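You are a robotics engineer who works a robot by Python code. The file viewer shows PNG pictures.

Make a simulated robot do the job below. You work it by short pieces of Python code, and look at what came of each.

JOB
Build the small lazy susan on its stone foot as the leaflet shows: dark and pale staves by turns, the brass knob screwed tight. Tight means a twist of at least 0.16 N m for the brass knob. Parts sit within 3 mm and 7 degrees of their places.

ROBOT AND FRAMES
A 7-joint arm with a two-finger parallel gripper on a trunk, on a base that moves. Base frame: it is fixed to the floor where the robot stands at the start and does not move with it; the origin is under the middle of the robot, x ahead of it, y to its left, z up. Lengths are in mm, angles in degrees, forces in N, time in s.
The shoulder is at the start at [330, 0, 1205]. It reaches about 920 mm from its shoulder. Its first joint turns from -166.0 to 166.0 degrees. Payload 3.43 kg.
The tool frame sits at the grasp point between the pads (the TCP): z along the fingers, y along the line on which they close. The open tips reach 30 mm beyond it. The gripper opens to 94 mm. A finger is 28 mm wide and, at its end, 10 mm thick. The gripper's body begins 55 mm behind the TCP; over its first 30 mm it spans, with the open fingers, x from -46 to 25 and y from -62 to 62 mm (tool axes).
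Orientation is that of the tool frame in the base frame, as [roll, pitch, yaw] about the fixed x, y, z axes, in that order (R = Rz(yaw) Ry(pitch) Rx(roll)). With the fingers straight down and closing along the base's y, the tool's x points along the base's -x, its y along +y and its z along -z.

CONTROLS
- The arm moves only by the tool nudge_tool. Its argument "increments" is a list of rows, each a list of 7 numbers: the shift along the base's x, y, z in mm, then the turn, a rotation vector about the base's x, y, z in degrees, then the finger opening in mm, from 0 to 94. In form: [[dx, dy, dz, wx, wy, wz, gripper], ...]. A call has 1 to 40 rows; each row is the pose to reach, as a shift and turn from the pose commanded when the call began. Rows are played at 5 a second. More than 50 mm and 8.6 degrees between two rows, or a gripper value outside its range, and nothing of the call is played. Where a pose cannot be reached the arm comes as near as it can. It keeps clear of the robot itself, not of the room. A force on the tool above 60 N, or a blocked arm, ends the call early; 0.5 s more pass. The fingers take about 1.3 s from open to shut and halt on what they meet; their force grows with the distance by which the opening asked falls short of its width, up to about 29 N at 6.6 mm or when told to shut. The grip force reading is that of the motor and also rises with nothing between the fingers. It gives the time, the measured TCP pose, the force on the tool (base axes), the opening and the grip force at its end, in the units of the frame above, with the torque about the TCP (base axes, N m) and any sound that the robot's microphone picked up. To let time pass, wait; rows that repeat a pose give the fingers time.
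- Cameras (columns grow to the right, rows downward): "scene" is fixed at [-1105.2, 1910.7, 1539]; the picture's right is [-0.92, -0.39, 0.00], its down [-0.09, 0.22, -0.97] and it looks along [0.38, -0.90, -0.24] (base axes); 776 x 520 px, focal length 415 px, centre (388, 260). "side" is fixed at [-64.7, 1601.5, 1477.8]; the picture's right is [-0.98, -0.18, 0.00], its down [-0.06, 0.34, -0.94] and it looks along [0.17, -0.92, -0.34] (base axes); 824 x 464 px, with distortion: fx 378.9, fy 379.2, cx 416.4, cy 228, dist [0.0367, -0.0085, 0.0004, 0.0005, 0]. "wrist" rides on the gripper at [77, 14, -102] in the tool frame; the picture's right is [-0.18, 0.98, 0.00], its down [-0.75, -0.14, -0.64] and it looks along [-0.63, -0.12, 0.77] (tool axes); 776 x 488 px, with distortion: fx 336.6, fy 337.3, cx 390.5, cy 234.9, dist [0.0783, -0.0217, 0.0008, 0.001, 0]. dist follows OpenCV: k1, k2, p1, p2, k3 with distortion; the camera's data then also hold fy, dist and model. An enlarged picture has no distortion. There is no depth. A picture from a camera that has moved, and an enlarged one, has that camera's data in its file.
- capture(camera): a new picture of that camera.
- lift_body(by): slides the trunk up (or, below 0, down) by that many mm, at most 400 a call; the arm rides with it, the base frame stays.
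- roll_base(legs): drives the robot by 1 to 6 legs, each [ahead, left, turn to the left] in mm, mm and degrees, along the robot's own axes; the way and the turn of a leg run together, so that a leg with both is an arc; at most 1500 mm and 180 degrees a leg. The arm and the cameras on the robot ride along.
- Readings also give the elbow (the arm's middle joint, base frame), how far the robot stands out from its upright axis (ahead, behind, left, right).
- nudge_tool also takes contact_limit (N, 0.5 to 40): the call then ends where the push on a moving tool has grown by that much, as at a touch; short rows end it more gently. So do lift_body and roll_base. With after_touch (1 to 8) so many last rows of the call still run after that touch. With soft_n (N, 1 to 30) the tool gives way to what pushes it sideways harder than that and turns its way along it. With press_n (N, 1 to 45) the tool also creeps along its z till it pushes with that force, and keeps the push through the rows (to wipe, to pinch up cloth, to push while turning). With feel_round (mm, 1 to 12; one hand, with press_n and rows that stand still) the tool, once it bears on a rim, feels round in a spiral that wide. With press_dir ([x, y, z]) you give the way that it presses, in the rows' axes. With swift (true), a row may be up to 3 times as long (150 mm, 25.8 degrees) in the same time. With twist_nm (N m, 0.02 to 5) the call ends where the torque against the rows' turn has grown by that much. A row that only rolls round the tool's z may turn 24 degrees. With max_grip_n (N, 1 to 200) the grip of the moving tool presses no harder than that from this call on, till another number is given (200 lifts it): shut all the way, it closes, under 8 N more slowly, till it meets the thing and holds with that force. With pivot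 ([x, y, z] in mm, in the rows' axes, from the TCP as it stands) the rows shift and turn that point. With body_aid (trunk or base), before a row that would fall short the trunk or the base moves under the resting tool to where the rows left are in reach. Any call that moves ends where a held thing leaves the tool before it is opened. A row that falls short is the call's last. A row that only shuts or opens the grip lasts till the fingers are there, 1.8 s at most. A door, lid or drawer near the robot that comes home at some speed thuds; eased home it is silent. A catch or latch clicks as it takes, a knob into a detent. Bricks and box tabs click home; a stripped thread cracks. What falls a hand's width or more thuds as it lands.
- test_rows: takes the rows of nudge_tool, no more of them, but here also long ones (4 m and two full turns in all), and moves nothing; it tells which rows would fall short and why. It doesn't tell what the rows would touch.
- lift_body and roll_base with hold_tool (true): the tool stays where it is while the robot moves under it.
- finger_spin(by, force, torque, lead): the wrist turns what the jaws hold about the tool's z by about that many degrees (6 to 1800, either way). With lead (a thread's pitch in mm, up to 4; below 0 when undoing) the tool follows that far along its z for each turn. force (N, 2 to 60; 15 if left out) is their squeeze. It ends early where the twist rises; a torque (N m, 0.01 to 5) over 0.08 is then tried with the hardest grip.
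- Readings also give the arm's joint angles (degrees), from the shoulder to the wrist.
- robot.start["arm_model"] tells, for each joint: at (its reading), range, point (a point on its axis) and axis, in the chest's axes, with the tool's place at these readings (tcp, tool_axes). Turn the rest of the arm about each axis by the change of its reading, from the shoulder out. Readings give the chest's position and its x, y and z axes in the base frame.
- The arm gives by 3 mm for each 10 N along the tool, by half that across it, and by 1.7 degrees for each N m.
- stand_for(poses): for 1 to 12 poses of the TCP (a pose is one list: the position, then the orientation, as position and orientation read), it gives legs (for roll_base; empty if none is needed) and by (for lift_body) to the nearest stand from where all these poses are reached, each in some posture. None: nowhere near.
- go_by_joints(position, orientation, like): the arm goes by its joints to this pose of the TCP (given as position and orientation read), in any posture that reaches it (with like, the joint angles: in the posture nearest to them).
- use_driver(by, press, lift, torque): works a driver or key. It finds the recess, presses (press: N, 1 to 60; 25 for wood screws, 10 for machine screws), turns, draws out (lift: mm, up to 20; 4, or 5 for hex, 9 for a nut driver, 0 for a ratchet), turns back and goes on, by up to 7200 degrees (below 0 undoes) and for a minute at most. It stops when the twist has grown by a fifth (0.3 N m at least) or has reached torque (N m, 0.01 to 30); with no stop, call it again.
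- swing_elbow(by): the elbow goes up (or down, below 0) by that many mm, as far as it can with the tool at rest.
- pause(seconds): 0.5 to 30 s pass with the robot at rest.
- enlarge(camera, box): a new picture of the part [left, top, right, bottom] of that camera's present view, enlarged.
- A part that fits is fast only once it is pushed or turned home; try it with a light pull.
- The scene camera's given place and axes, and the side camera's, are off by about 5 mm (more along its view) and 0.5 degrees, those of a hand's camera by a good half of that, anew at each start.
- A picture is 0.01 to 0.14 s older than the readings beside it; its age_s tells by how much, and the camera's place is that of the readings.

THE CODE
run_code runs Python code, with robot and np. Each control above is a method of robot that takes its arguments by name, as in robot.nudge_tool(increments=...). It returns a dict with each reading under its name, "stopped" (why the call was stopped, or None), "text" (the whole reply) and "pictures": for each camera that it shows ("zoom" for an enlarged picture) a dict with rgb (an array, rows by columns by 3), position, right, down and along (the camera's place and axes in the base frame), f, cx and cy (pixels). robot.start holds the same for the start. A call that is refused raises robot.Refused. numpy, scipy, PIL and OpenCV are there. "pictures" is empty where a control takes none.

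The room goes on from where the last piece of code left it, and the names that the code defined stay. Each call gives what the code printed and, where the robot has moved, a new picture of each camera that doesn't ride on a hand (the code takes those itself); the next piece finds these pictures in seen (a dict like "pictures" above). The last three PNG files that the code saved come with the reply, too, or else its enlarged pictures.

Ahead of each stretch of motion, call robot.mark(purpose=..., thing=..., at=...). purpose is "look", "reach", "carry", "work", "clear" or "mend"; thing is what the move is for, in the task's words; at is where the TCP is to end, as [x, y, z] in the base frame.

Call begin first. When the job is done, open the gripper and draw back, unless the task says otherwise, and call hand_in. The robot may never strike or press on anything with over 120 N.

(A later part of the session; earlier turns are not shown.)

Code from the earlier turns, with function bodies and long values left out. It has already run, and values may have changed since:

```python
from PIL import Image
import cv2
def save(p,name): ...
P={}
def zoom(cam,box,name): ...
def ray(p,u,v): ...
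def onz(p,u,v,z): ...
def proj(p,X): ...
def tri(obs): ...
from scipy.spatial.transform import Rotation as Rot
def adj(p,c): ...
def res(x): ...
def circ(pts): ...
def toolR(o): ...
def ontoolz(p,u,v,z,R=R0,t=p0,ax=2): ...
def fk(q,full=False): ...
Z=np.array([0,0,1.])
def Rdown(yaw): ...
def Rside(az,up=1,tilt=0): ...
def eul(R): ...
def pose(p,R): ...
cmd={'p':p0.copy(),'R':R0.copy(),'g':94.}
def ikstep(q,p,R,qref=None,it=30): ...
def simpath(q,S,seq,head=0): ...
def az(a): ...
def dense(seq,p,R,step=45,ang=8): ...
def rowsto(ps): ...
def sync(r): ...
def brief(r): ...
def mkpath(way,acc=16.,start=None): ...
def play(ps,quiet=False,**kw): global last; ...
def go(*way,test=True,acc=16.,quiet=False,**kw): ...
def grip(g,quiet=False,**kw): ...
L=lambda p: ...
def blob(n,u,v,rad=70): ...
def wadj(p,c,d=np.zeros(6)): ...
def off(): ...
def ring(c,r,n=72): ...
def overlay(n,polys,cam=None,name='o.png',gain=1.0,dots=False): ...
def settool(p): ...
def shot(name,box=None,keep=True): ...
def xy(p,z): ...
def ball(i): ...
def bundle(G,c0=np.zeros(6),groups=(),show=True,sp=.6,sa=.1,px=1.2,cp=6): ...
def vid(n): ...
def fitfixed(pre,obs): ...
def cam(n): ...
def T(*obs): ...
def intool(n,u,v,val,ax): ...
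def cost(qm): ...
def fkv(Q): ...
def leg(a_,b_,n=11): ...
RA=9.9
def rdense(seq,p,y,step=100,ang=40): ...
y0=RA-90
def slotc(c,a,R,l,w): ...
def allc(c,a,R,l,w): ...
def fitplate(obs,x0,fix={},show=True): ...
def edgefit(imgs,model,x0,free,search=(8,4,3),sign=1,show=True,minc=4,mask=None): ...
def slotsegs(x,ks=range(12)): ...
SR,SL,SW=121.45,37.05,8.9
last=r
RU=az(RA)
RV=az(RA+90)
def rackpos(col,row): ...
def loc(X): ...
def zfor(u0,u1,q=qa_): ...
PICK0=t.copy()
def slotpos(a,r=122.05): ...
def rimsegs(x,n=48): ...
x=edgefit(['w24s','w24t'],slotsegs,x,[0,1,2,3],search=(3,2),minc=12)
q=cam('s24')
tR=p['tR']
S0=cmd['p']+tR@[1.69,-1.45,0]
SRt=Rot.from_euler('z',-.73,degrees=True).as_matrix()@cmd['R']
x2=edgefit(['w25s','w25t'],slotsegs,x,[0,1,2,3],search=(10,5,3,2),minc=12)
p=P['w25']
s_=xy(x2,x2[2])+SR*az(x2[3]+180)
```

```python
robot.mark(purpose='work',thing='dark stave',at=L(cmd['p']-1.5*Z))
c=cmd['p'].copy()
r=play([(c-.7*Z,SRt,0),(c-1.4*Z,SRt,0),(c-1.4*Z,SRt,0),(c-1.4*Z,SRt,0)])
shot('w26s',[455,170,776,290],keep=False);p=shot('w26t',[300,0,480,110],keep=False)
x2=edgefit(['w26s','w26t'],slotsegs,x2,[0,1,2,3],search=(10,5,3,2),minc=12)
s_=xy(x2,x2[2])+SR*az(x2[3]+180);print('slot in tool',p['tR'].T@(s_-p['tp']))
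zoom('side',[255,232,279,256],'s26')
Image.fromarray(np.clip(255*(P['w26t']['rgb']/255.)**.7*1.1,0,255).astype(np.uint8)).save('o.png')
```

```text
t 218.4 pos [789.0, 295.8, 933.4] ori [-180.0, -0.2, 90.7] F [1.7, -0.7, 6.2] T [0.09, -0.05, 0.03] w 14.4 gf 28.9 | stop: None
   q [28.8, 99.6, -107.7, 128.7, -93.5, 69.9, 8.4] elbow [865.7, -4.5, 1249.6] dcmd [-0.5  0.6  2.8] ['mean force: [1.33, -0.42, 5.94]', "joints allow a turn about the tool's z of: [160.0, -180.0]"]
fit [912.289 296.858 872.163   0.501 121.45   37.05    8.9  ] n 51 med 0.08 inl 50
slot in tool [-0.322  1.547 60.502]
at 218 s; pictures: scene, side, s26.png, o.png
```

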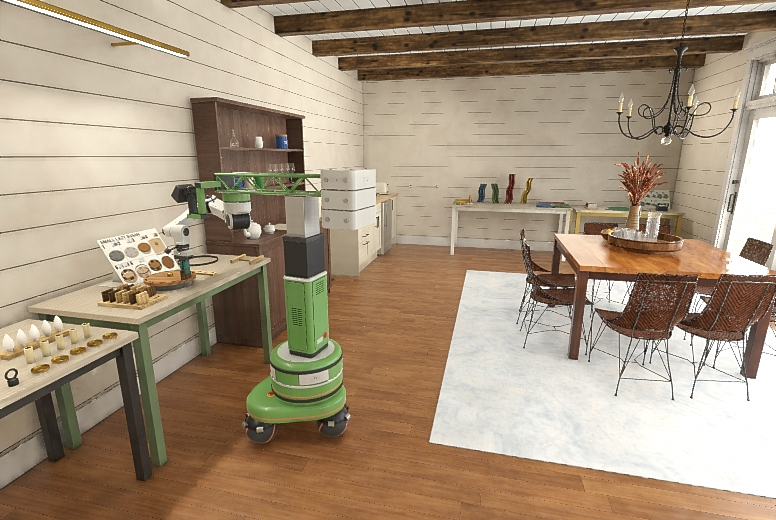

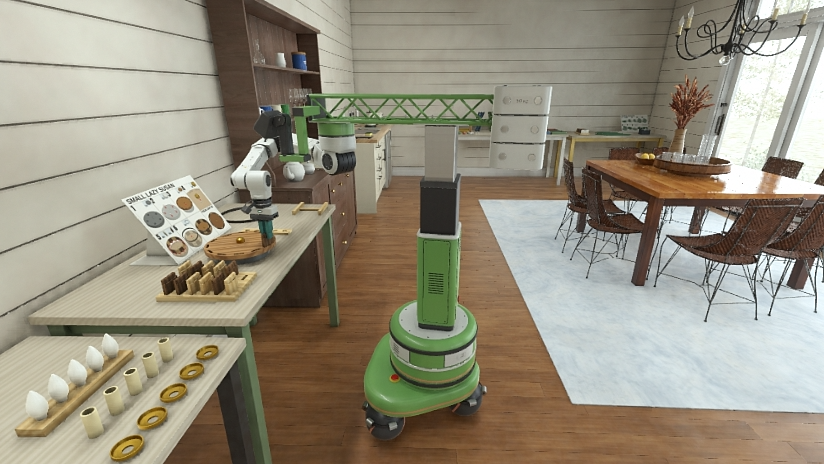

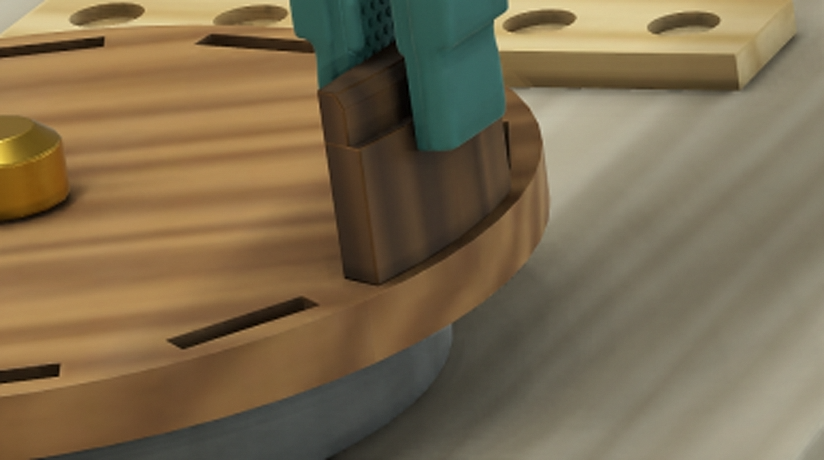

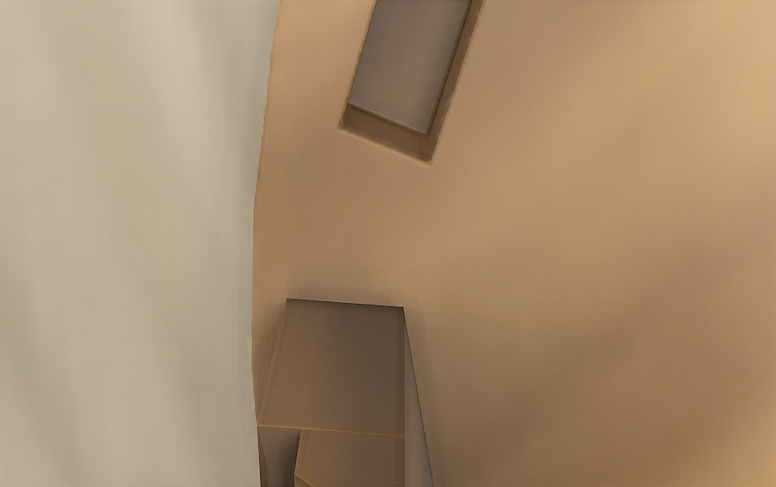

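```python
PLAN=[('A',0,'dark'),('B',0,'pale'),('A',1,'dark'),('A',2,'pale'),('B',1,'dark'),('A',5,'pale'),('A',4,'dark'),('A',3,'pale'),('B',4,'dark'),('B',2,'pale'),('B',5,'dark'),('B',3,'pale')]
ST=dict(th=180.52,c=np.array([911.9,295.9,0]),yaw=180.52-270,zseat=932.5)   # centre in commanded coordinates
RT=122.65
def yawgo(p1,y1,z,b0=25,b1=22,v=45):
    """waypoints at height z from the present pose to p1, turning from ST['yaw'] to y1"""
    p0_=cmd['p'];ya=ST['yaw'];n=2 if abs(y1-ya)>100 else 1
    return [dict(p=xy(p0_+(np.array(p1)-p0_)*i/n,z),R=Rdown(ya+(y1-ya)*i/n),b=b1 if i==n else 60,v=v,w=8.3) for i in range(1,n+1)]
def pick(k,yp=None):
    col,row,colr=PLAN[k];yp=y0 if yp is None else yp
    t=PICK0+row*40.05*RU+((90.5 if col=='B' else 0)-.6)*RV
    c=cmd['p'].copy()
    robot.mark(purpose='clear',thing=PLAN[k-1][2]+' stave',at=L(xy(c,965)))
    grip(28,quiet=True)
    robot.mark(purpose='reach',thing=colr+' stave',at=L(t))
    ps=mkpath([dict(p=xy(c,985),b=22,v=30)]+yawgo(t,yp,980,b1=35)+[dict(p=xy(t,925),v=30),dict(p=t,v=12)])
    ps+=[(t,Rdown(yp),28),(t,Rdown(yp),0)]
    tt=robot.test_rows(increments=rowsto(ps[:40]))['text'];assert 'every row' in tt,tt
    r=play(ps);ST['yaw']=yp
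    assert not r['stopped'] and 13<r['grip_width']<16
def carry(k,dl=None,tan=3.5,rad=0):
    col,row,colr=PLAN[k];a=ST['th']+30*k;c=cmd['p'].copy()
    if dl is None:
        dl=(a-RA-180+215)%360-215
    y1=ST['yaw']+dl
    h=ST['c']+(RT+rad)*az(a)+tan*az(a+90)
    robot.mark(purpose='carry',thing=colr+' stave',at=L(xy(ST['c']+RT*az(a),931)))
    ps=mkpath([dict(p=xy(c,914),v=10),dict(p=xy(c,1005),b=38,v=35)]+yawgo(h,y1,1016,b1=14)+[dict(p=xy(h,953),v=22)])
    tt=robot.test_rows(increments=rowsto(ps[:40]))['text'];assert 'every row' in tt,tt
    r=play(ps);ST['yaw']=y1
    assert not r['stopped'] and 13<r['grip_width']<16
GM=np.zeros((488,776),np.uint8)
cv2.fillPoly(GM,[np.array([(0,488),(0,345),(120,317),(268,292),(300,185),(325,140),(352,140),(352,62),(402,62),(410,128),(438,128),(458,165),(476,252),(486,268),(648,251),(776,400),(776,488)])],1)
def bright(n,g=.7): return np.clip(255*(P[n]['rgb']/255.)**g*1.1,0,255).astype(np.uint8)
def fullmask(full):
    def m(n,a):
        p=P[n];d=np.array(p['along'])+np.outer((a[:,0]-p['cx'])/p['f'],p['right'])+np.outer((a[:,1]-p['cy'])/p['f'],p['down'])
        uv=np.nan_to_num(proj(P[full],np.array(p['position'])+np.nan_to_num(d)*100)).clip(0,[775,487]).astype(int)
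        return GM[uv[:,1],uv[:,0]]==0
    return m
RIN=114.85
def stavesegs(x):   # near end of the held stave, in the base frame
    p=P[ST['img']];T_=lambda v:p['tp']+p['tR']@(np.array(v)+[x[0],x[1],x[2]])
    return [(T_([33.25,-4.05,60.5]),T_([30.45,7.25,60.5])),(T_([30.45,7.25,60.5]),T_([30.45,7.25,30])),(T_([33.25,-4.05,25]),T_([33.25,-4.05,60.5]))]
def measure(k,tag='',zs=None):
    n='wk%d'%k+tag;p=shot(n,keep=False);shot(n+'s',[455,150,776,290],keep=False);shot(n+'t',[300,0,480,130],keep=False);ST['img']=n+'t'
    a=ST['th']+30*k;zt_=(cmd['p'][2]-ST['zseat']+60.5) if zs is None else zs
    c0=ST['c']-cmd['p']+p['tp'];x0=[c0[0],c0[1],p['tp'][2]-zt_,ST['th'],SR,SL,SW]
    ks=[j for j in range(k+1,min(k+6,12))]
    x=None
    if len([j for j in ks if j>=k+2])>=2:
        x=edgefit([n+'s'],lambda x:slotsegs(x,ks),x0,[0,1,3],search=(12,6,3,2),minc=12,mask=fullmask(n))
        xf=edgefit([n+'s'],lambda x:slotsegs(x,ks),x,[0,1,2,3],search=(3,2),minc=12,mask=fullmask(n),show=False)
        for nm,xx in (('fixed z',x),('free z',xf)): print(nm,'slot in tool',p['tR'].T@(xy(xx,xx[2])+SR*az(xx[3]+30*k)-p['tp']),'th %.2f'%xx[3])
    print('predicted    ',p['tR'].T@(xy(x0,x0[2])+SR*az(a)-p['tp']),'tool',p['tp']-cmd['p'],np.round(eul(p['tR']),2))
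    s=edgefit([n+'t'],stavesegs,[0,.45,0],[0,1],search=(16,6,3),sign=0,minc=3)
    xx=x0 if x is None else x
    ims=[]
    for nn,pl in ((n+'s',[slotc(np.array(xx[:3]),xx[3]+30*j,SR,SL,SW) for j in ks]),(n+'t',[np.array(sg) for sg in stavesegs(s)])):
        im=bright(nn).copy()
        for c_ in pl:
            for u,v in proj(cam(nn),c_):
                if abs(u)<2000 and abs(v)<2000: cv2.circle(im,(int(u*16),int(v*16)),24,(255,0,0),-1,cv2.LINE_AA,4)
        ims.append(im)
    Image.fromarray(np.vstack([np.hstack(ims) if ims[0].shape[0]==ims[1].shape[0] else ims[0]])).save('o.png');save(P[n],'full.png')
    return x,s,p,x0
pick(1);carry(1);M=measure(1)
```

```text
t 223.9 pos [744.2, 600.3, 899.1] ori [-179.8, -0.4, 99.8] F [-0.9, 0.1, 0.2] T [0.0, 0.09, 0.03] w 14.3 gf 28.7 | stop: None
   q [-20.9, 91.5, -107.4, 86.2, -87.2, 72.5, 6.7] elbow [856.2, 304.8, 1199.6] dcmd [ 0.3 -1.   1.1] ['mean force: [-0.35, 0.01, -0.1]', "joints allow a turn about the tool's z of: [170.0, -170.0]"]
t 227.7 pos [808.4, 231.0, 955.5] ori [180.0, -0.4, 120.4] F [-0.9, -0.3, -0.6] T [0.03, -0.03, -0.02] w 14.2 gf 29.2 | stop: None
   q [43.9, 98.0, -102.8, 131.0, -92.0, 74.8, -33.8] elbow [818.6, -88.3, 1244.5] dcmd [0.4 0.4 2.5] ["joints allow a turn about the tool's z of: [200.0, -130.0]"]
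fit [910.788 297.085 873.149 180.668 121.45   37.05    8.9  ] n 87 med 0.43 inl 75
fixed z slot in tool [ 3.47  1.64 81.02] th 180.67
free z slot in tool [ 2.506  2.113 81.895] th 180.70
predicted     [ 2.99   1.371 81.018] tool [-0.942  0.366  1.149] [-179.87   -0.36  120.27]
fit [ 0.461 -0.033  0.   ] n 14 med 0.37 inl 10
at 228 s; pictures: scene, side, o.png, full.png
```

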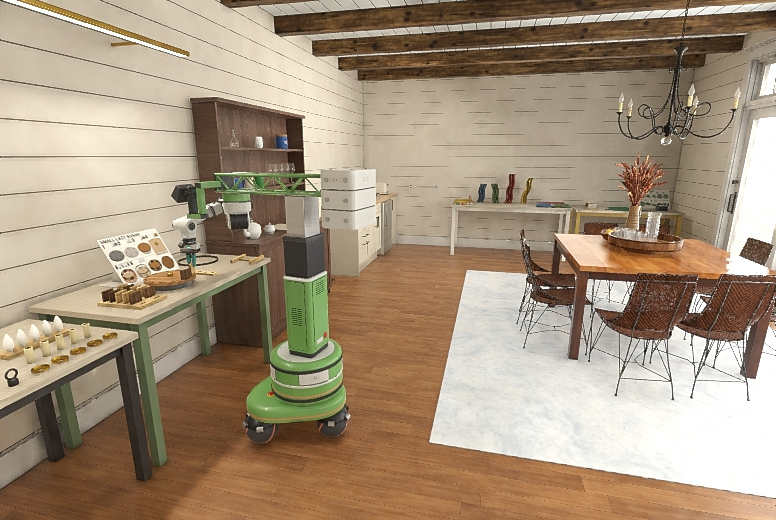

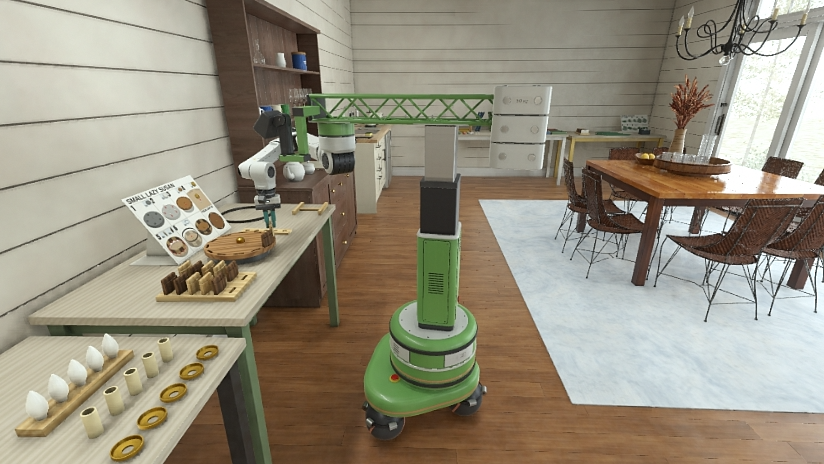

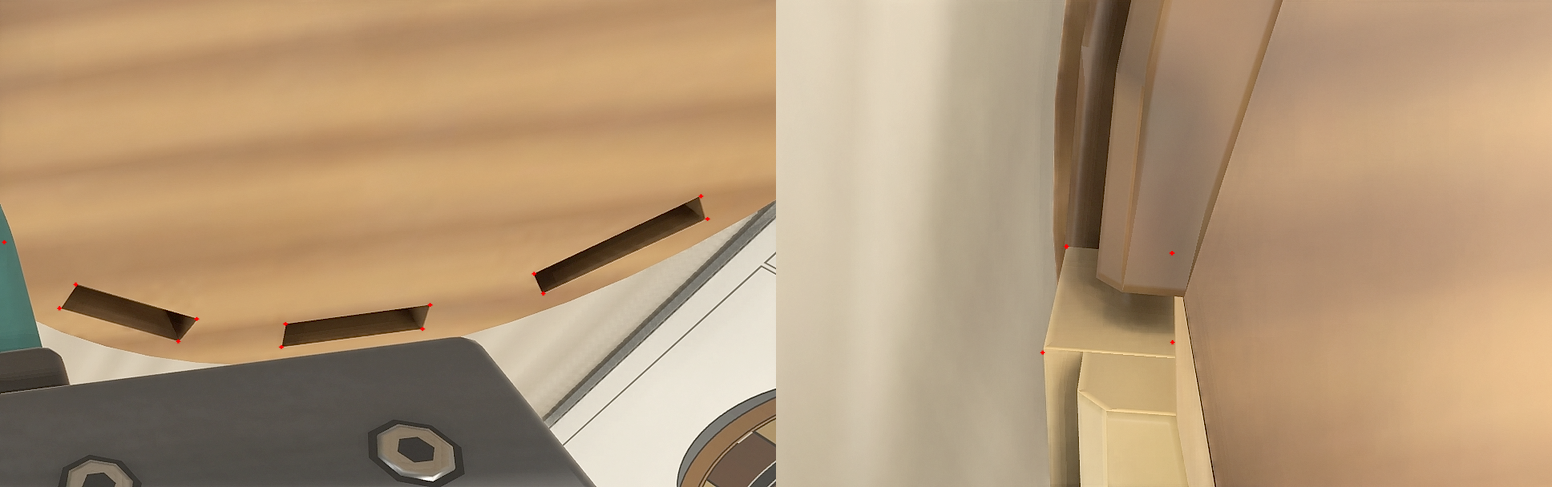

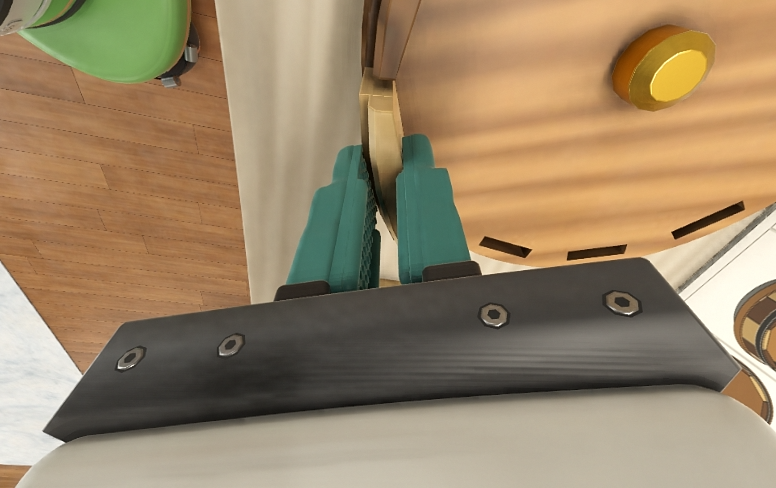

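```python
print([intool('wk1t',u,v,29.5,2) for u,v in [(409,296),(347,291)]])
def insert(k,slot,s,p,th):
    ten=np.array([s[0],(s[1]+.45)/2+.75]);d=p['tR']@[slot[0]-ten[0],slot[1]-ten[1],0];d[2]=0
    ty=(eul(p['tR'])[2]+last['orientation'][2])/2 if abs(eul(p['tR'])[2]-last['orientation'][2])<5 else eul(p['tR'])[2]
    dy=(th+30*k-90-ty+180)%360-180
    assert np.linalg.norm(d)<11 and abs(dy)<3,(d,dy)
    S0=cmd['p']+d;Rn=Rot.from_euler('z',dy,degrees=True).as_matrix()@cmd['R'];ST['yaw']+=dy
    print('shift',d,'turn %.2f'%dy)
    r=go(dict(p=xy(S0,949),R=Rn,v=3,b=1),dict(p=xy(S0,937),v=3),dict(p=xy(S0,930),v=1.6),contact_limit=5,test=False)
    if r['stopped']: cmd['p']=xy(S0,r['position'][2]);cmd['R']=Rn
    p2=shot('wseat%d'%k,keep=False);z=(p2['tp'][2]+r['position'][2])/2
    print('seat z %.1f'%z,'centre (cmd)',S0-RT*az(th+30*k))
    ST['th']=th;ST['S0']=S0
    return z
x,s,p,x0=M
z=insert(1,[3.05,1.75],s,p,180.67)
zoom('side',[235,222,290,258],'s27');save(P['wseat1'],'full.png')
```

```text
[array([34.798,  9.138, 29.5  ]), array([36.243,  3.721, 29.5  ])]
shift [-0.621  2.635  0.   ] turn 0.34
t 230.6 pos [806.8, 233.4, 934.4] ori [-179.9, -0.4, 120.8] F [0.6, -1.6, -0.4] T [0.03, 0.0, -0.01] w 14.2 gf 29.2 | stop: stopped in row 11: the force on the tool changed by as much as was asked; the commanded pose now lies on the row's line, as far along as the tool got
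   q [42.7, 96.2, -105.4, 130.3, -94.9, 74.0, -33.3] elbow [821.0, -85.0, 1229.1] dcmd [0. 0. 0.] ["joints allow a turn about the tool's z of: [210.0, -140.0]", "stopped in row 11: the force on the tool changed by as much as was asked; the commanded pose now lies on the row's line, as far along as the tool got"]
seat z 934.9 centre (cmd) [912.893 295.796 953.   ]
at 231 s; pictures: scene, side, s27.png, full.png
```

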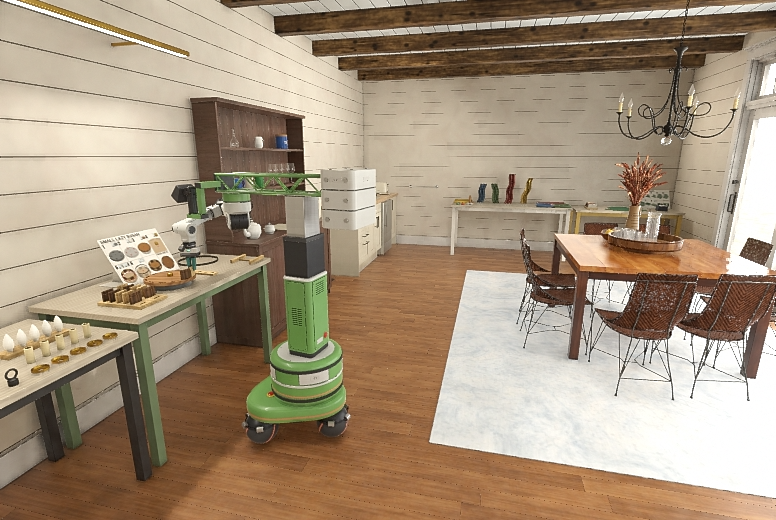

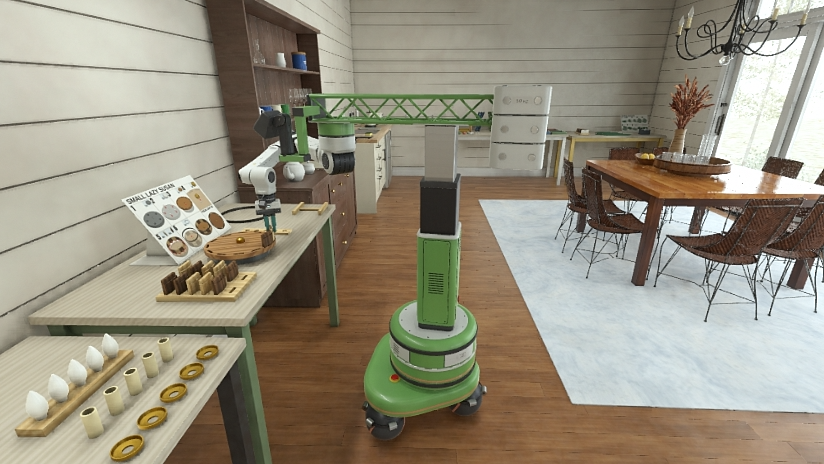

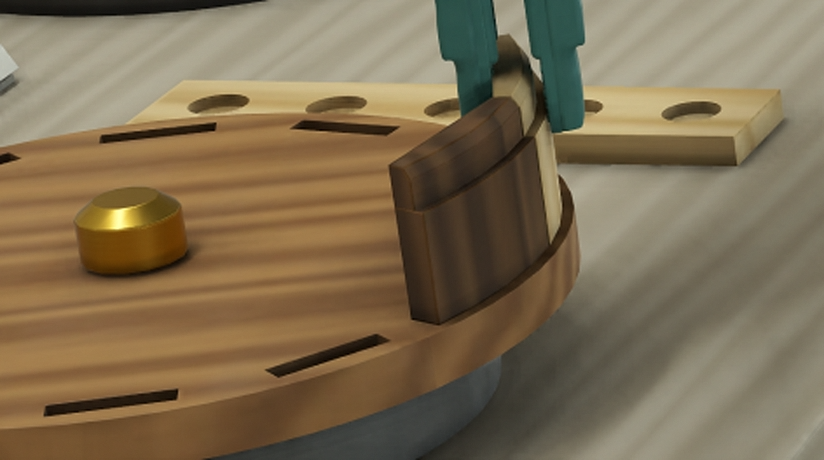

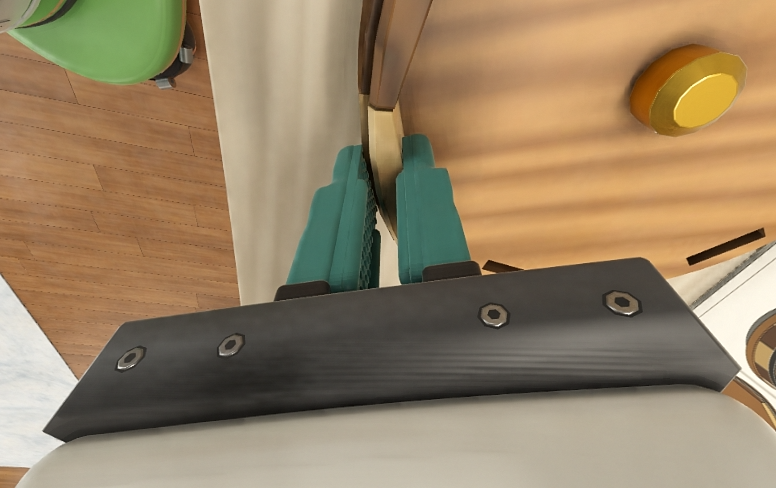

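```python
p=shot('w28',[340,60,440,160],keep=False);Image.fromarray(bright('w28')).save('o.png');zoom('scene',[176,258,200,282],'c28');zoom('side',[260,226,284,250],'s28');
```

```text
at 231 s; pictures: o.png, c28.png, s28.png
```

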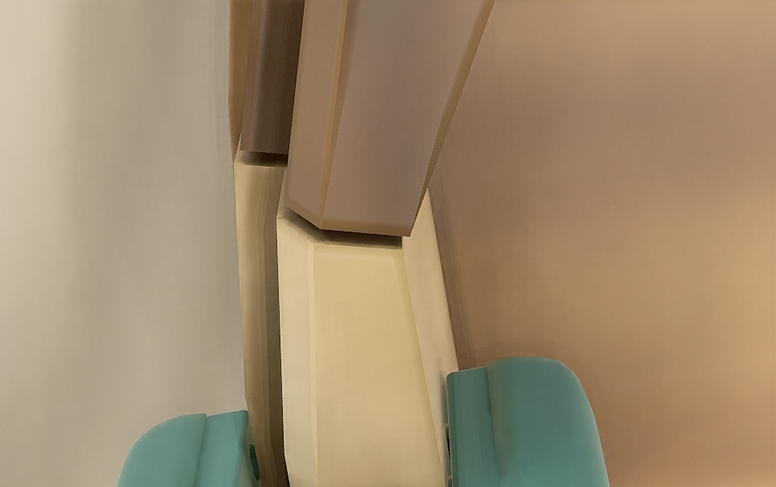

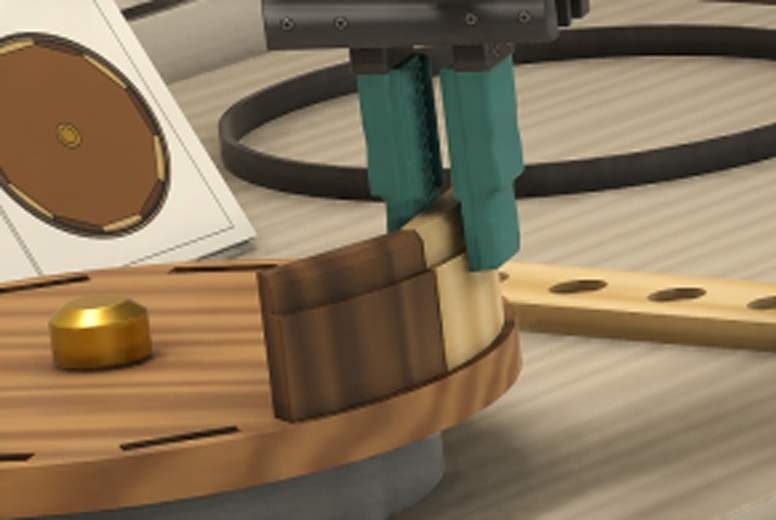

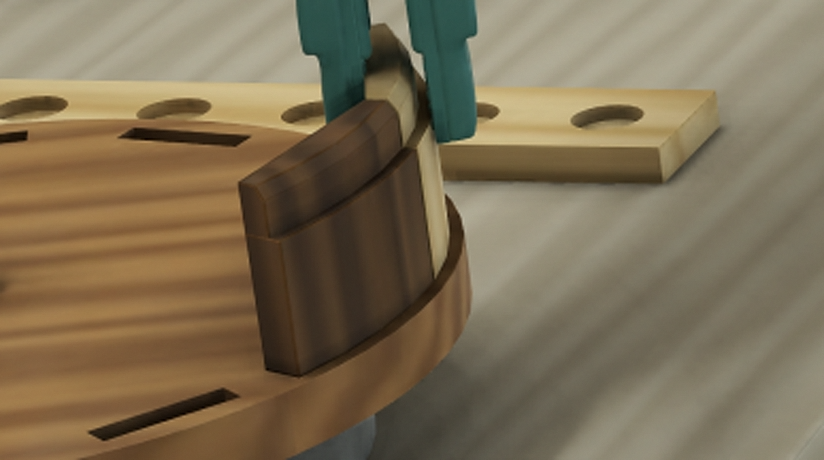

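```python
def measure(k,tag=''):
    n='wk%d'%k+tag;p=shot(n,keep=False);shot(n+'s',[455,150,776,290],keep=False);shot(n+'t',[300,0,480,130],keep=False);ST['img']=n+'t'
    a=ST['th']+30*k;zt_=((cmd['p'][2]+.6)+p['tp'][2]+last['position'][2])/3-872.5
    c0=ST['c']-cmd['p']+p['tp'];x0=np.array([c0[0],c0[1],p['tp'][2]-zt_,ST['th'],SR,SL,SW])
    ks=[j for j in range(k+1,min(k+6,12))];st=lambda xx:p['tR'].T@(xy(xx,xx[2])+SR*az(xx[3]+30*k)-p['tp'])
    x=xf=None
    if len([j for j in ks if j>=k+2])>=2:
        x=edgefit([n+'s'],lambda x:slotsegs(x,ks),x0,[0,1,3],search=(12,6,3,2),minc=12,mask=fullmask(n))
        xf=edgefit([n+'s'],lambda x:slotsegs(x,ks),x,[0,1,2,3],search=(3,2),minc=12,mask=fullmask(n),show=False)
        for nm,xx in (('fixed z',x),('free z',xf)): print(nm,st(xx),'th %.2f'%xx[3])
    print('predicted',st(x0),'tool',p['tp']-cmd['p'],np.round(eul(p['tR']),2))
    s=edgefit([n+'t'],stavesegs,[0,.3,0],[0,1],search=(16,6,3),sign=0,minc=3)
    xx=x0 if x is None else x
    ims=[]
    for nn,pl in ((n+'s',[slotc(np.array(xx[:3]),xx[3]+30*j,SR,SL,SW) for j in ks]),(n+'t',[np.array(sg) for sg in stavesegs(s)])):
        im=bright(nn).copy()
        for c_ in pl:
            for u,v in proj(cam(nn),c_):
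                if abs(u)<2000 and abs(v)<2000: cv2.circle(im,(int(u*16),int(v*16)),24,(255,0,0),-1,cv2.LINE_AA,4)
        ims.append(im)
    Image.fromarray(np.hstack([ims[0],ims[1][:,200:520]])).save('m%d.png'%k)
    return dict(x=x,xf=xf,x0=x0,s=s,p=p,st=st)
def auto(k):
    m=measure(k);st=m['st'];a,b,c_=st(m['x']),st(m['xf']),st(m['x0'])
    assert np.linalg.norm((a-b)[:2])<2.2 and np.linalg.norm((a-c_)[:2])<3 and abs(m['s'][0])<2.5 and abs(m['s'][1]-.3)<1,'check'
    z=insert(k,.55*a+.3*b+.15*c_,m['s'],m['p'],(m['x'][3]+m['xf'][3])/2)
    ST['c']=xy(ST['S0']-RT*az(ST['th']+30*k),0)
    p=shot('wq%d'%k,[340,60,440,160],keep=False)
    im=np.array(Image.open('m%d.png'%k));Image.fromarray(np.hstack([im,bright('wq%d'%k)[:,180:540]])).save('m%d.png'%k)
    assert z<936,'not seated'
ST['c']=np.array([912.6,295.8,0])
for k in (2,3):
    pick(k);carry(k);auto(k)
```

```text
t 235.0 pos [799.0, 518.2, 897.3] ori [-179.9, 0.1, 100.0] F [-0.8, -1.3, 0.5] T [-0.01, 0.05, -0.05] w 14.4 gf 28.4 | stop: None
   q [-6.3, 90.6, -106.2, 95.6, -90.9, 73.8, 1.9] elbow [890.8, 213.8, 1195.6] dcmd [ 0.1 -0.9 -0.7] ['mean force: [-0.03, 0.35, -0.23]', "joints allow a turn about the tool's z of: [170.0, -170.0]"]
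t 238.6 pos [856.4, 187.6, 952.2] ori [-179.6, -0.2, 150.5] F [0.1, -0.4, 0.3] T [0.0, -0.02, 0.01] w 14.3 gf 28.9 | stop: None
   q [51.3, 94.3, -100.4, 124.0, -92.1, 79.3, -78.0] elbow [786.0, -128.5, 1223.3] dcmd [ 0.8  0.4 -0.8] ["joints allow a turn about the tool's z of: [250.0, -90.0]"]
fit [912.577 296.118 872.455 180.641 121.45   37.05    8.9  ] n 86 med 0.23 inl 84
fixed z [ 3.526  0.998 80.385] th 180.64
free z [ 3.166  1.105 80.678] th 180.68
predicted [ 3.221  1.741 80.379] tool [ 0.556  0.845 -0.168] [-179.61   -0.2   150.55]
fit [0.124 0.315 0.   ] n 15 med 0.65 inl 8
shift [-2.824  1.606  0.   ] turn 0.14
t 241.5 pos [854.2, 189.3, 932.2] ori [-179.8, 0.0, 151.0] F [-0.5, -1.1, 2.7] T [0.0, -0.05, 0.01] w 14.3 gf 29.5 | stop: stopped in row 11: the force on the tool changed by as much as was asked; the commanded pose now lies on the row's line, as far along as the tool got
   q [51.1, 92.2, -102.4, 124.1, -95.1, 78.8, -77.7] elbow [785.8, -125.3, 1205.9] dcmd [0. 0. 0.] ["joints allow a turn about the tool's z of: [260.0, -90.0]", "stopped in row 11: the force on the tool changed by as much as was asked; the commanded pose now lies on the row's line, as far along as the tool got"]
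seat z 932.1 centre (cmd) [912.845 295.681 953.   ]
t 246.1 pos [837.6, 525.2, 898.1] ori [-179.8, -0.3, 100.1] F [0.5, 1.2, -0.8] T [0.01, -0.01, 0.0] w 14.2 gf 28.8 | stop: None
   q [-5.0, 88.1, -103.2, 89.0, -91.5, 76.5, -5.6] elbow [889.9, 208.1, 1176.9] dcmd [-0.8 -0.7  0.1] ['mean force: [-0.1, 0.2, 0.05]', "joints allow a turn about the tool's z of: [180.0, -160.0]"]
t 250.1 pos [918.0, 172.0, 951.8] ori [180.0, -0.2, -179.4] F [-0.1, 0.3, -0.2] T [0.0, 0.02, -0.01] w 14.2 gf 29.3 | stop: None
   q [51.3, 90.7, -97.1, 112.7, -91.8, 83.3, -119.2] elbow [786.3, -126.9, 1200.9] dcmd [ 0.2 -1.1 -1.2] ["joints allow a turn about the tool's z of: [290.0, -50.0]"]
fit [912.901 297.065 872.585 180.675 121.45   37.05    8.9  ] n 87 med 0.46 inl 80
fixed z [ 3.119  2.336 80.26 ] th 180.68
free z [ 3.82   1.998 79.638] th 180.62
predicted [ 3.122  1.124 80.259] tool [ 0.097  0.173 -0.173] [ 179.95   -0.27 -179.43]
fit [0.18  0.062 0.   ] n 13 med 0.29 inl 9
shift [-3.16   1.015  0.   ] turn 0.06
t 253.1 pos [914.6, 173.1, 931.8] ori [180.0, -0.1, -179.4] F [0.6, -0.3, 2.3] T [-0.02, -0.04, 0.01] w 14.2 gf 28.7 | stop: stopped in row 11: the force on the tool changed by as much as was asked; the commanded pose now lies on the row's line, as far along as the tool got
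   q [51.2, 89.3, -99.2, 112.9, -94.1, 82.0, -118.5] elbow [786.8, -126.9, 1187.8] dcmd [0. 0. 0.] ["joints allow a turn about the tool's z of: [300.0, -50.0]", "stopped in row 11: the force on the tool changed by as much as was asked; the commanded pose now lies on the row's line, as far along as the tool got"]
seat z 932.2 centre (cmd) [913.21  296.737 953.   ]
at 253 s; pictures: scene, side, m2.png, m3.png
```

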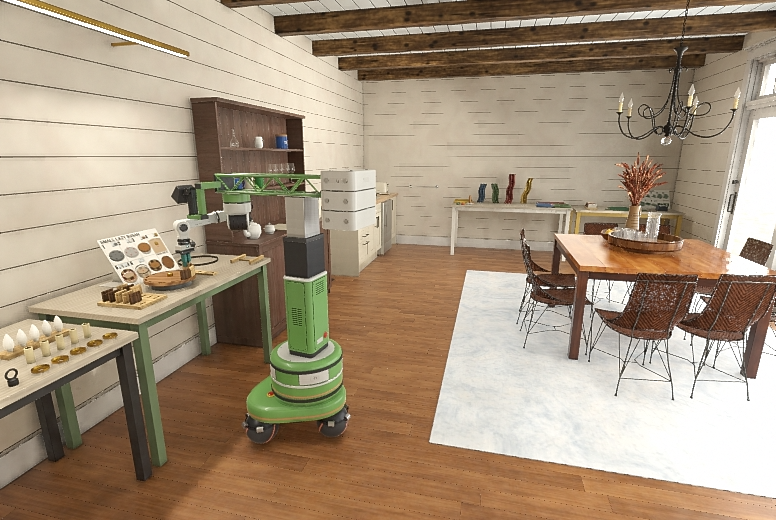

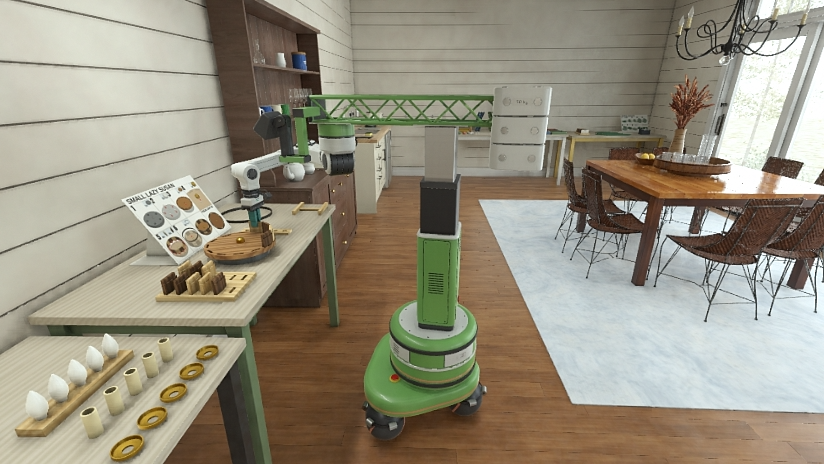

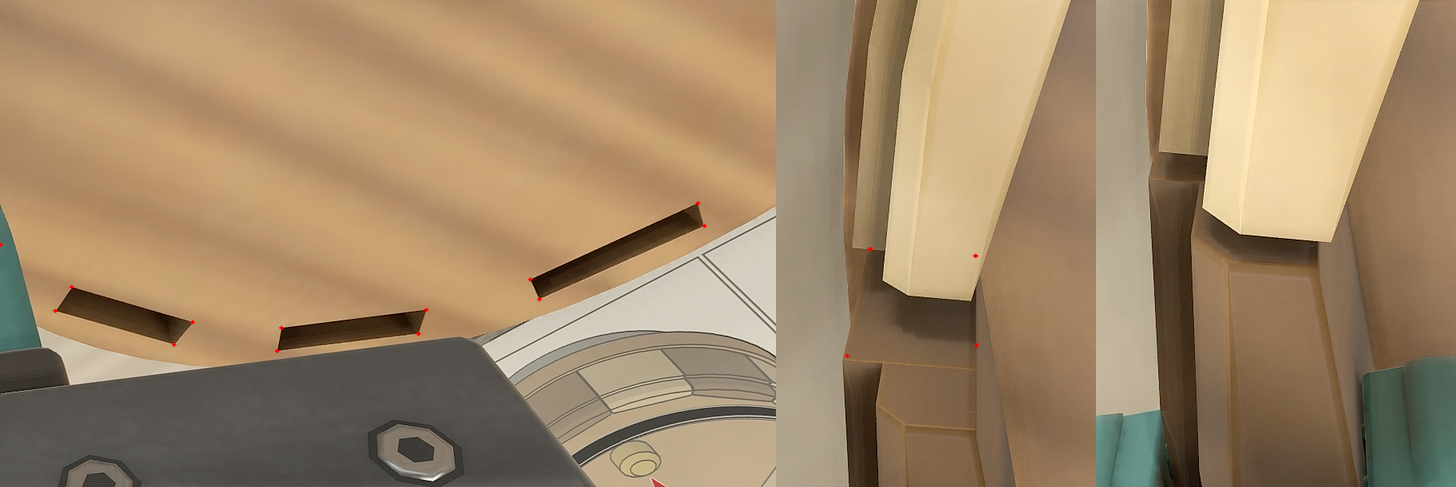

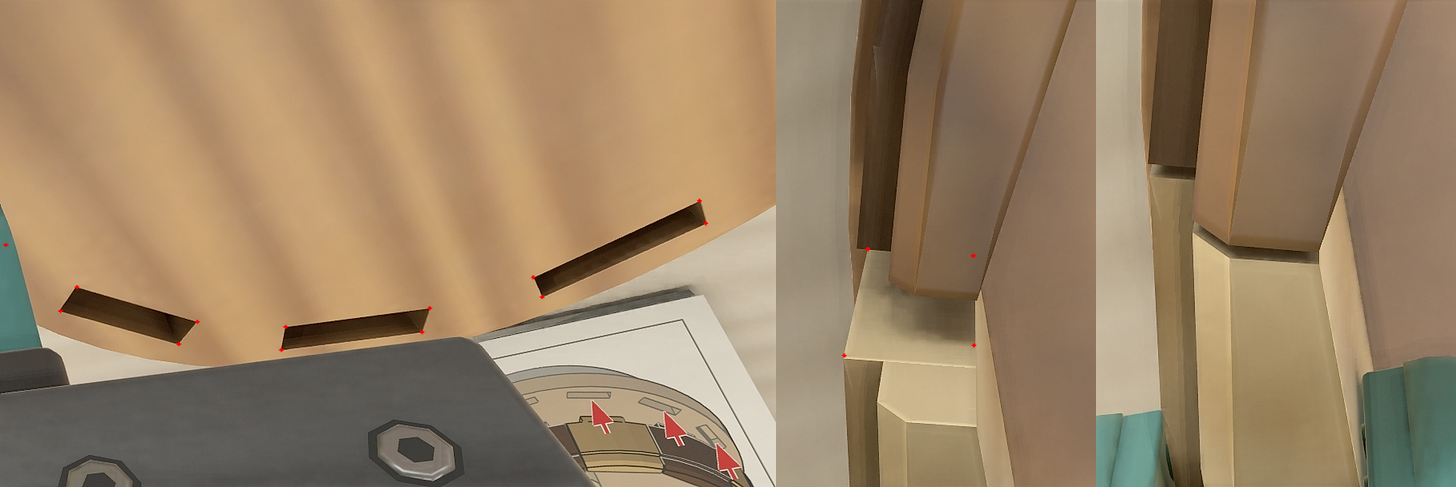

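```python
def stavesegs(x):
    p=P[ST['img']];T_=lambda v:p['tp']+p['tR']@(np.array(v)+[x[0],x[1],x[2]])
    return [(T_([33.25,-4.05,22.5]),T_([32.4,-.8,22.5])),(T_([33.25,-4.05,22.5]),T_([33.25,-4.05,45])),(T_([31.8,1.8,8.5]),T_([30.45,7.25,8.5]))]
for n in ('w26t','wk1t','wk2t','wk3t'):
    ST['img']=n;edgefit([n],stavesegs,[0,.3,0],[0,1],search=(16,6,3),sign=0,minc=3)
pick(4);carry(4);auto(4)
```

```text
fit [-0.021 -0.47   0.   ] n 13 med 0.32 inl 11
fit [1.493 0.477 0.   ] n 17 med 0.19 inl 12
fit [0.368 0.112 0.   ] n 22 med 0.51 inl 14
fit [0.657 0.261 0.   ] n 24 med 0.49 inl 22
t 258.3 pos [784.0, 608.1, 898.9] ori [-179.9, -0.4, 100.2] F [0.2, 0.2, -0.1] T [-0.03, 0.03, -0.04] w 14.4 gf 28.7 | stop: None
   q [-18.6, 86.6, -100.3, 80.4, -91.6, 78.9, -0.6] elbow [863.9, 293.8, 1167.6] dcmd [ 0.6 -0.1  0.9] ['mean force: [-0.04, 0.34, 0.22]', "joints allow a turn about the tool's z of: [170.0, -170.0]"]
t 263.2 pos [979.2, 192.4, 954.3] ori [180.0, -0.2, -149.4] F [-0.2, -0.4, 0.0] T [-0.03, 0.03, 0.02] w 14.4 gf 28.5 | stop: None
   q [44.4, 86.8, -94.0, 99.7, -93.8, 86.8, -155.0] elbow [816.7, -93.5, 1181.5] dcmd [ 0.5 -0.6  1.3] ["joints allow a turn about the tool's z of: [330.0, -10.0]"]
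fit [910.998 296.069 872.192 180.488 121.45   37.05    8.9  ] n 96 med 0.24 inl 96
fixed z [ 4.571  2.064 81.307] th 180.49
free z [ 4.996  1.902 80.947] th 180.45
predicted [ 3.254  1.31  81.304] tool [-0.988 -0.822  0.488] [-179.92   -0.17 -149.45]
fit [0.496 0.467 0.   ] n 23 med 0.25 inl 23
shift [-3.802 -1.438  0.   ] turn -0.11
t 264.8 pos [976.2, 192.5, 946.1] ori [180.0, -0.2, -149.4] F [0.0, -0.6, 3.0] T [0.01, -0.05, -0.01] w 14.4 gf 29.0 | stop: stopped in row 5: the force on the tool changed by as much as was asked; the commanded pose now lies on the row's line, as far along as the tool got
   q [44.8, 86.3, -94.7, 100.3, -94.5, 86.2, -154.7] elbow [814.2, -92.9, 1175.4] dcmd [0. 0. 0.] ["joints allow a turn about the tool's z of: [330.0, -10.0]", "stopped in row 5: the force on the tool changed by as much as was asked; the commanded pose now lies on the row's line, as far along as the tool got"]
seat z 945.7 centre (cmd) [912.752 297.28  953.   ]
Traceback (most recent call last):
  File "code86", line 6, in <module>
    pick(4);carry(4);auto(4)
                     ~~~~^^^
  File "code85", line 30, in auto
    assert z<936,'not seated'
           ^^^^^
AssertionError: not seated
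at 265 s; pictures: scene, side, m4.png
```

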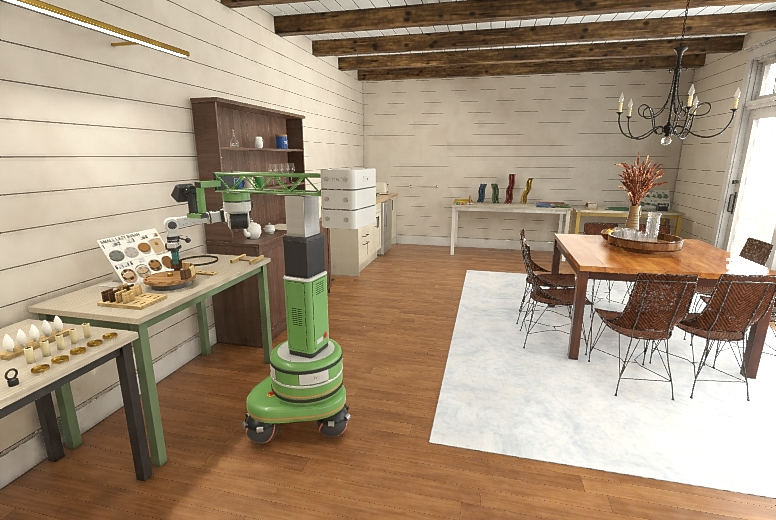

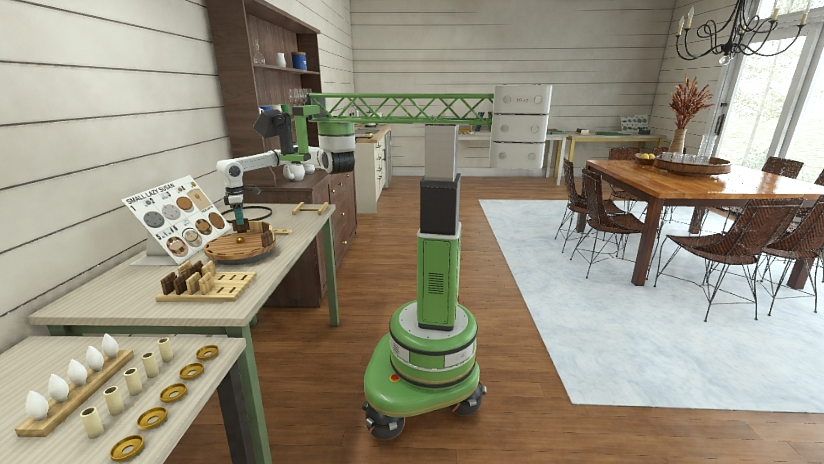

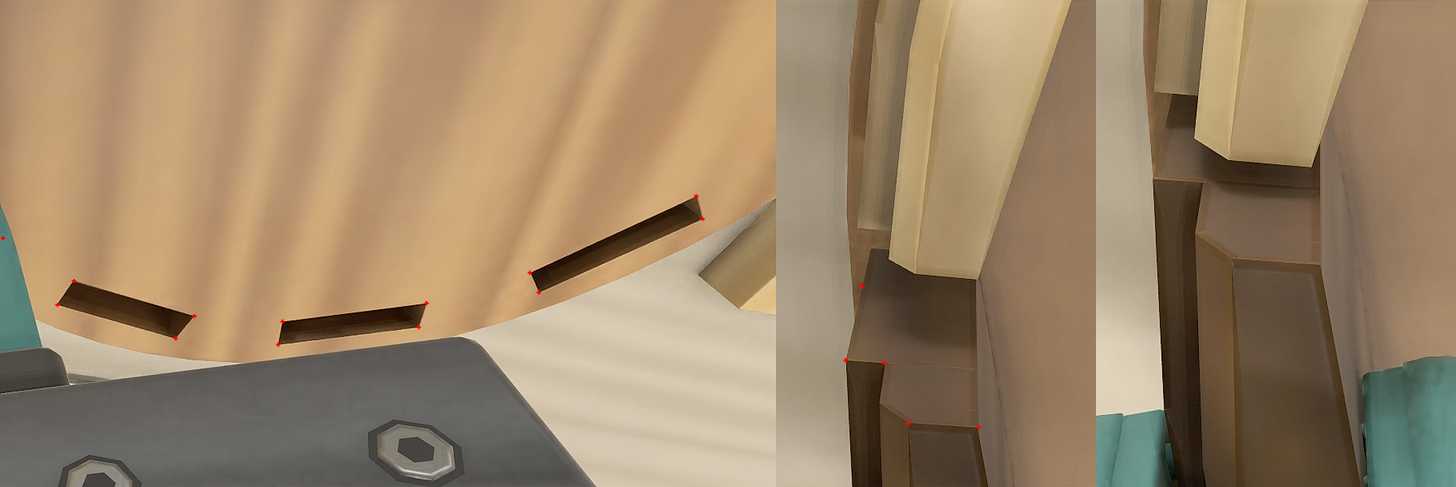

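```python
m=measure(4,'b');zoom('side',[226,216,254,244],'s29');zoom('scene',[165,254,190,279],'c29')
for n,uv in (('wq4',(1312-1096+180,167)),('wq4',(1228-1096+180,161))): print('neighbour top',intool(n,*uv,P[n]['tp'][2]-924.5,2))
print('held top',[intool('wq4',u-1096+180,v,8.5,2) for u,v in [(1320,264),(1231,259)]])
```

```text
fit [912.481 297.256 871.719 180.5   121.45   37.05    8.9  ] n 60 med 0.44 inl 55
fixed z [ 1.287  0.965 73.512] th 180.50
free z [ 1.919  0.746 73.058] th 180.43
predicted [-0.173  1.228 73.509] tool [ 0.912  0.98  -0.872] [-179.98   -0.13 -149.43]
fit [0.495 0.575 0.   ] n 23 med 0.18 inl 21
neighbour top [33.057  7.47  20.728]
neighbour top [34.479  1.986 20.728]
held top [array([30.992,  7.589,  8.5  ]), array([32.322,  2.175,  8.5  ])]
at 265 s; pictures: m4.png, s29.png, c29.png
```

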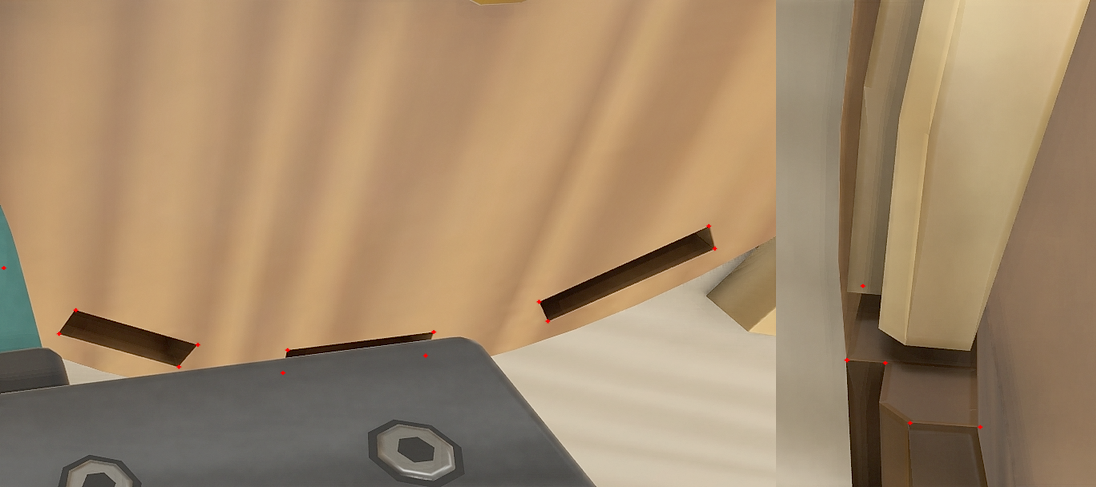

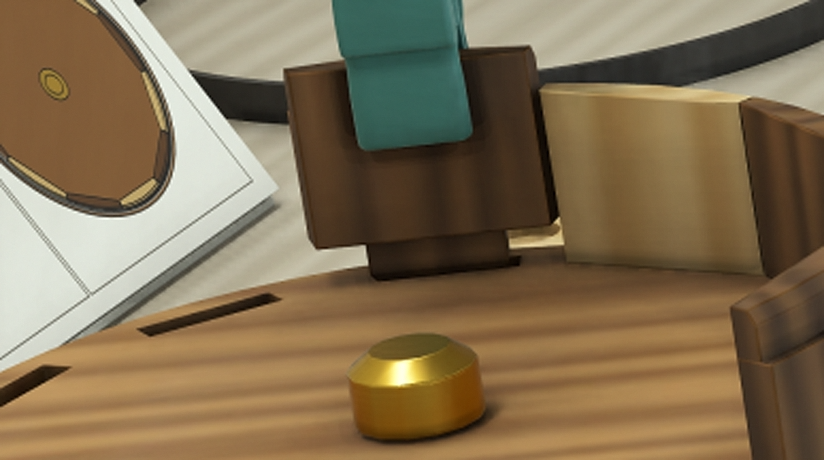

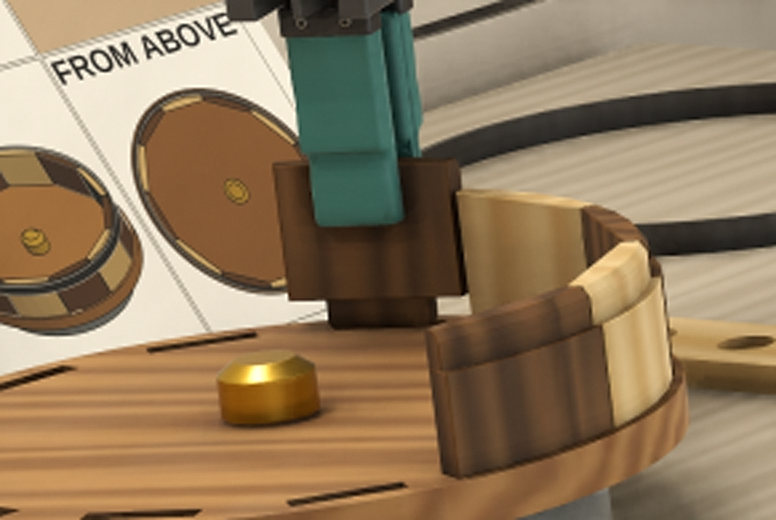

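```python
robot.mark(purpose='mend',thing='dark stave',at=L(xy(cmd['p'],931)))
c=cmd['p'].copy();S0=c+m['p']['tR']@[1.5,-.1,0];Rn=cmd['R'].copy()
r=go(dict(p=c+2*Z,v=2,b=1),dict(p=xy(S0,c[2]+2),v=2,b=.5),dict(p=xy(S0,937),v=2.5),dict(p=xy(S0,930),v=1.6),contact_limit=6,test=False)
if r['stopped']: cmd['p']=xy(S0,r['position'][2]);cmd['R']=Rn
p=shot('wq4',[340,60,440,160],keep=False);print(p['tp']);Image.fromarray(bright('wq4')).save('o.png');zoom('side',[226,216,254,244],'s29');
```

```text
t 267.8 pos [973.1, 191.7, 933.8] ori [-179.9, -0.3, -149.4] F [0.1, -0.4, 2.4] T [-0.04, 0.03, -0.01] w 14.3 gf 29.3 | stop: stopped in row 11: the force on the tool changed by as much as was asked; the commanded pose now lies on the row's line, as far along as the tool got
   q [44.9, 85.5, -95.9, 100.2, -95.4, 85.4, -154.7] elbow [814.9, -96.2, 1172.8] dcmd [0. 0. 0.] ["joints allow a turn about the tool's z of: [330.0, -10.0]", "stopped in row 11: the force on the tool changed by as much as was asked; the commanded pose now lies on the row's line, as far along as the tool got"]
[973.299 190.297 933.912]
at 268 s; pictures: scene, side, o.png, s29.png
```

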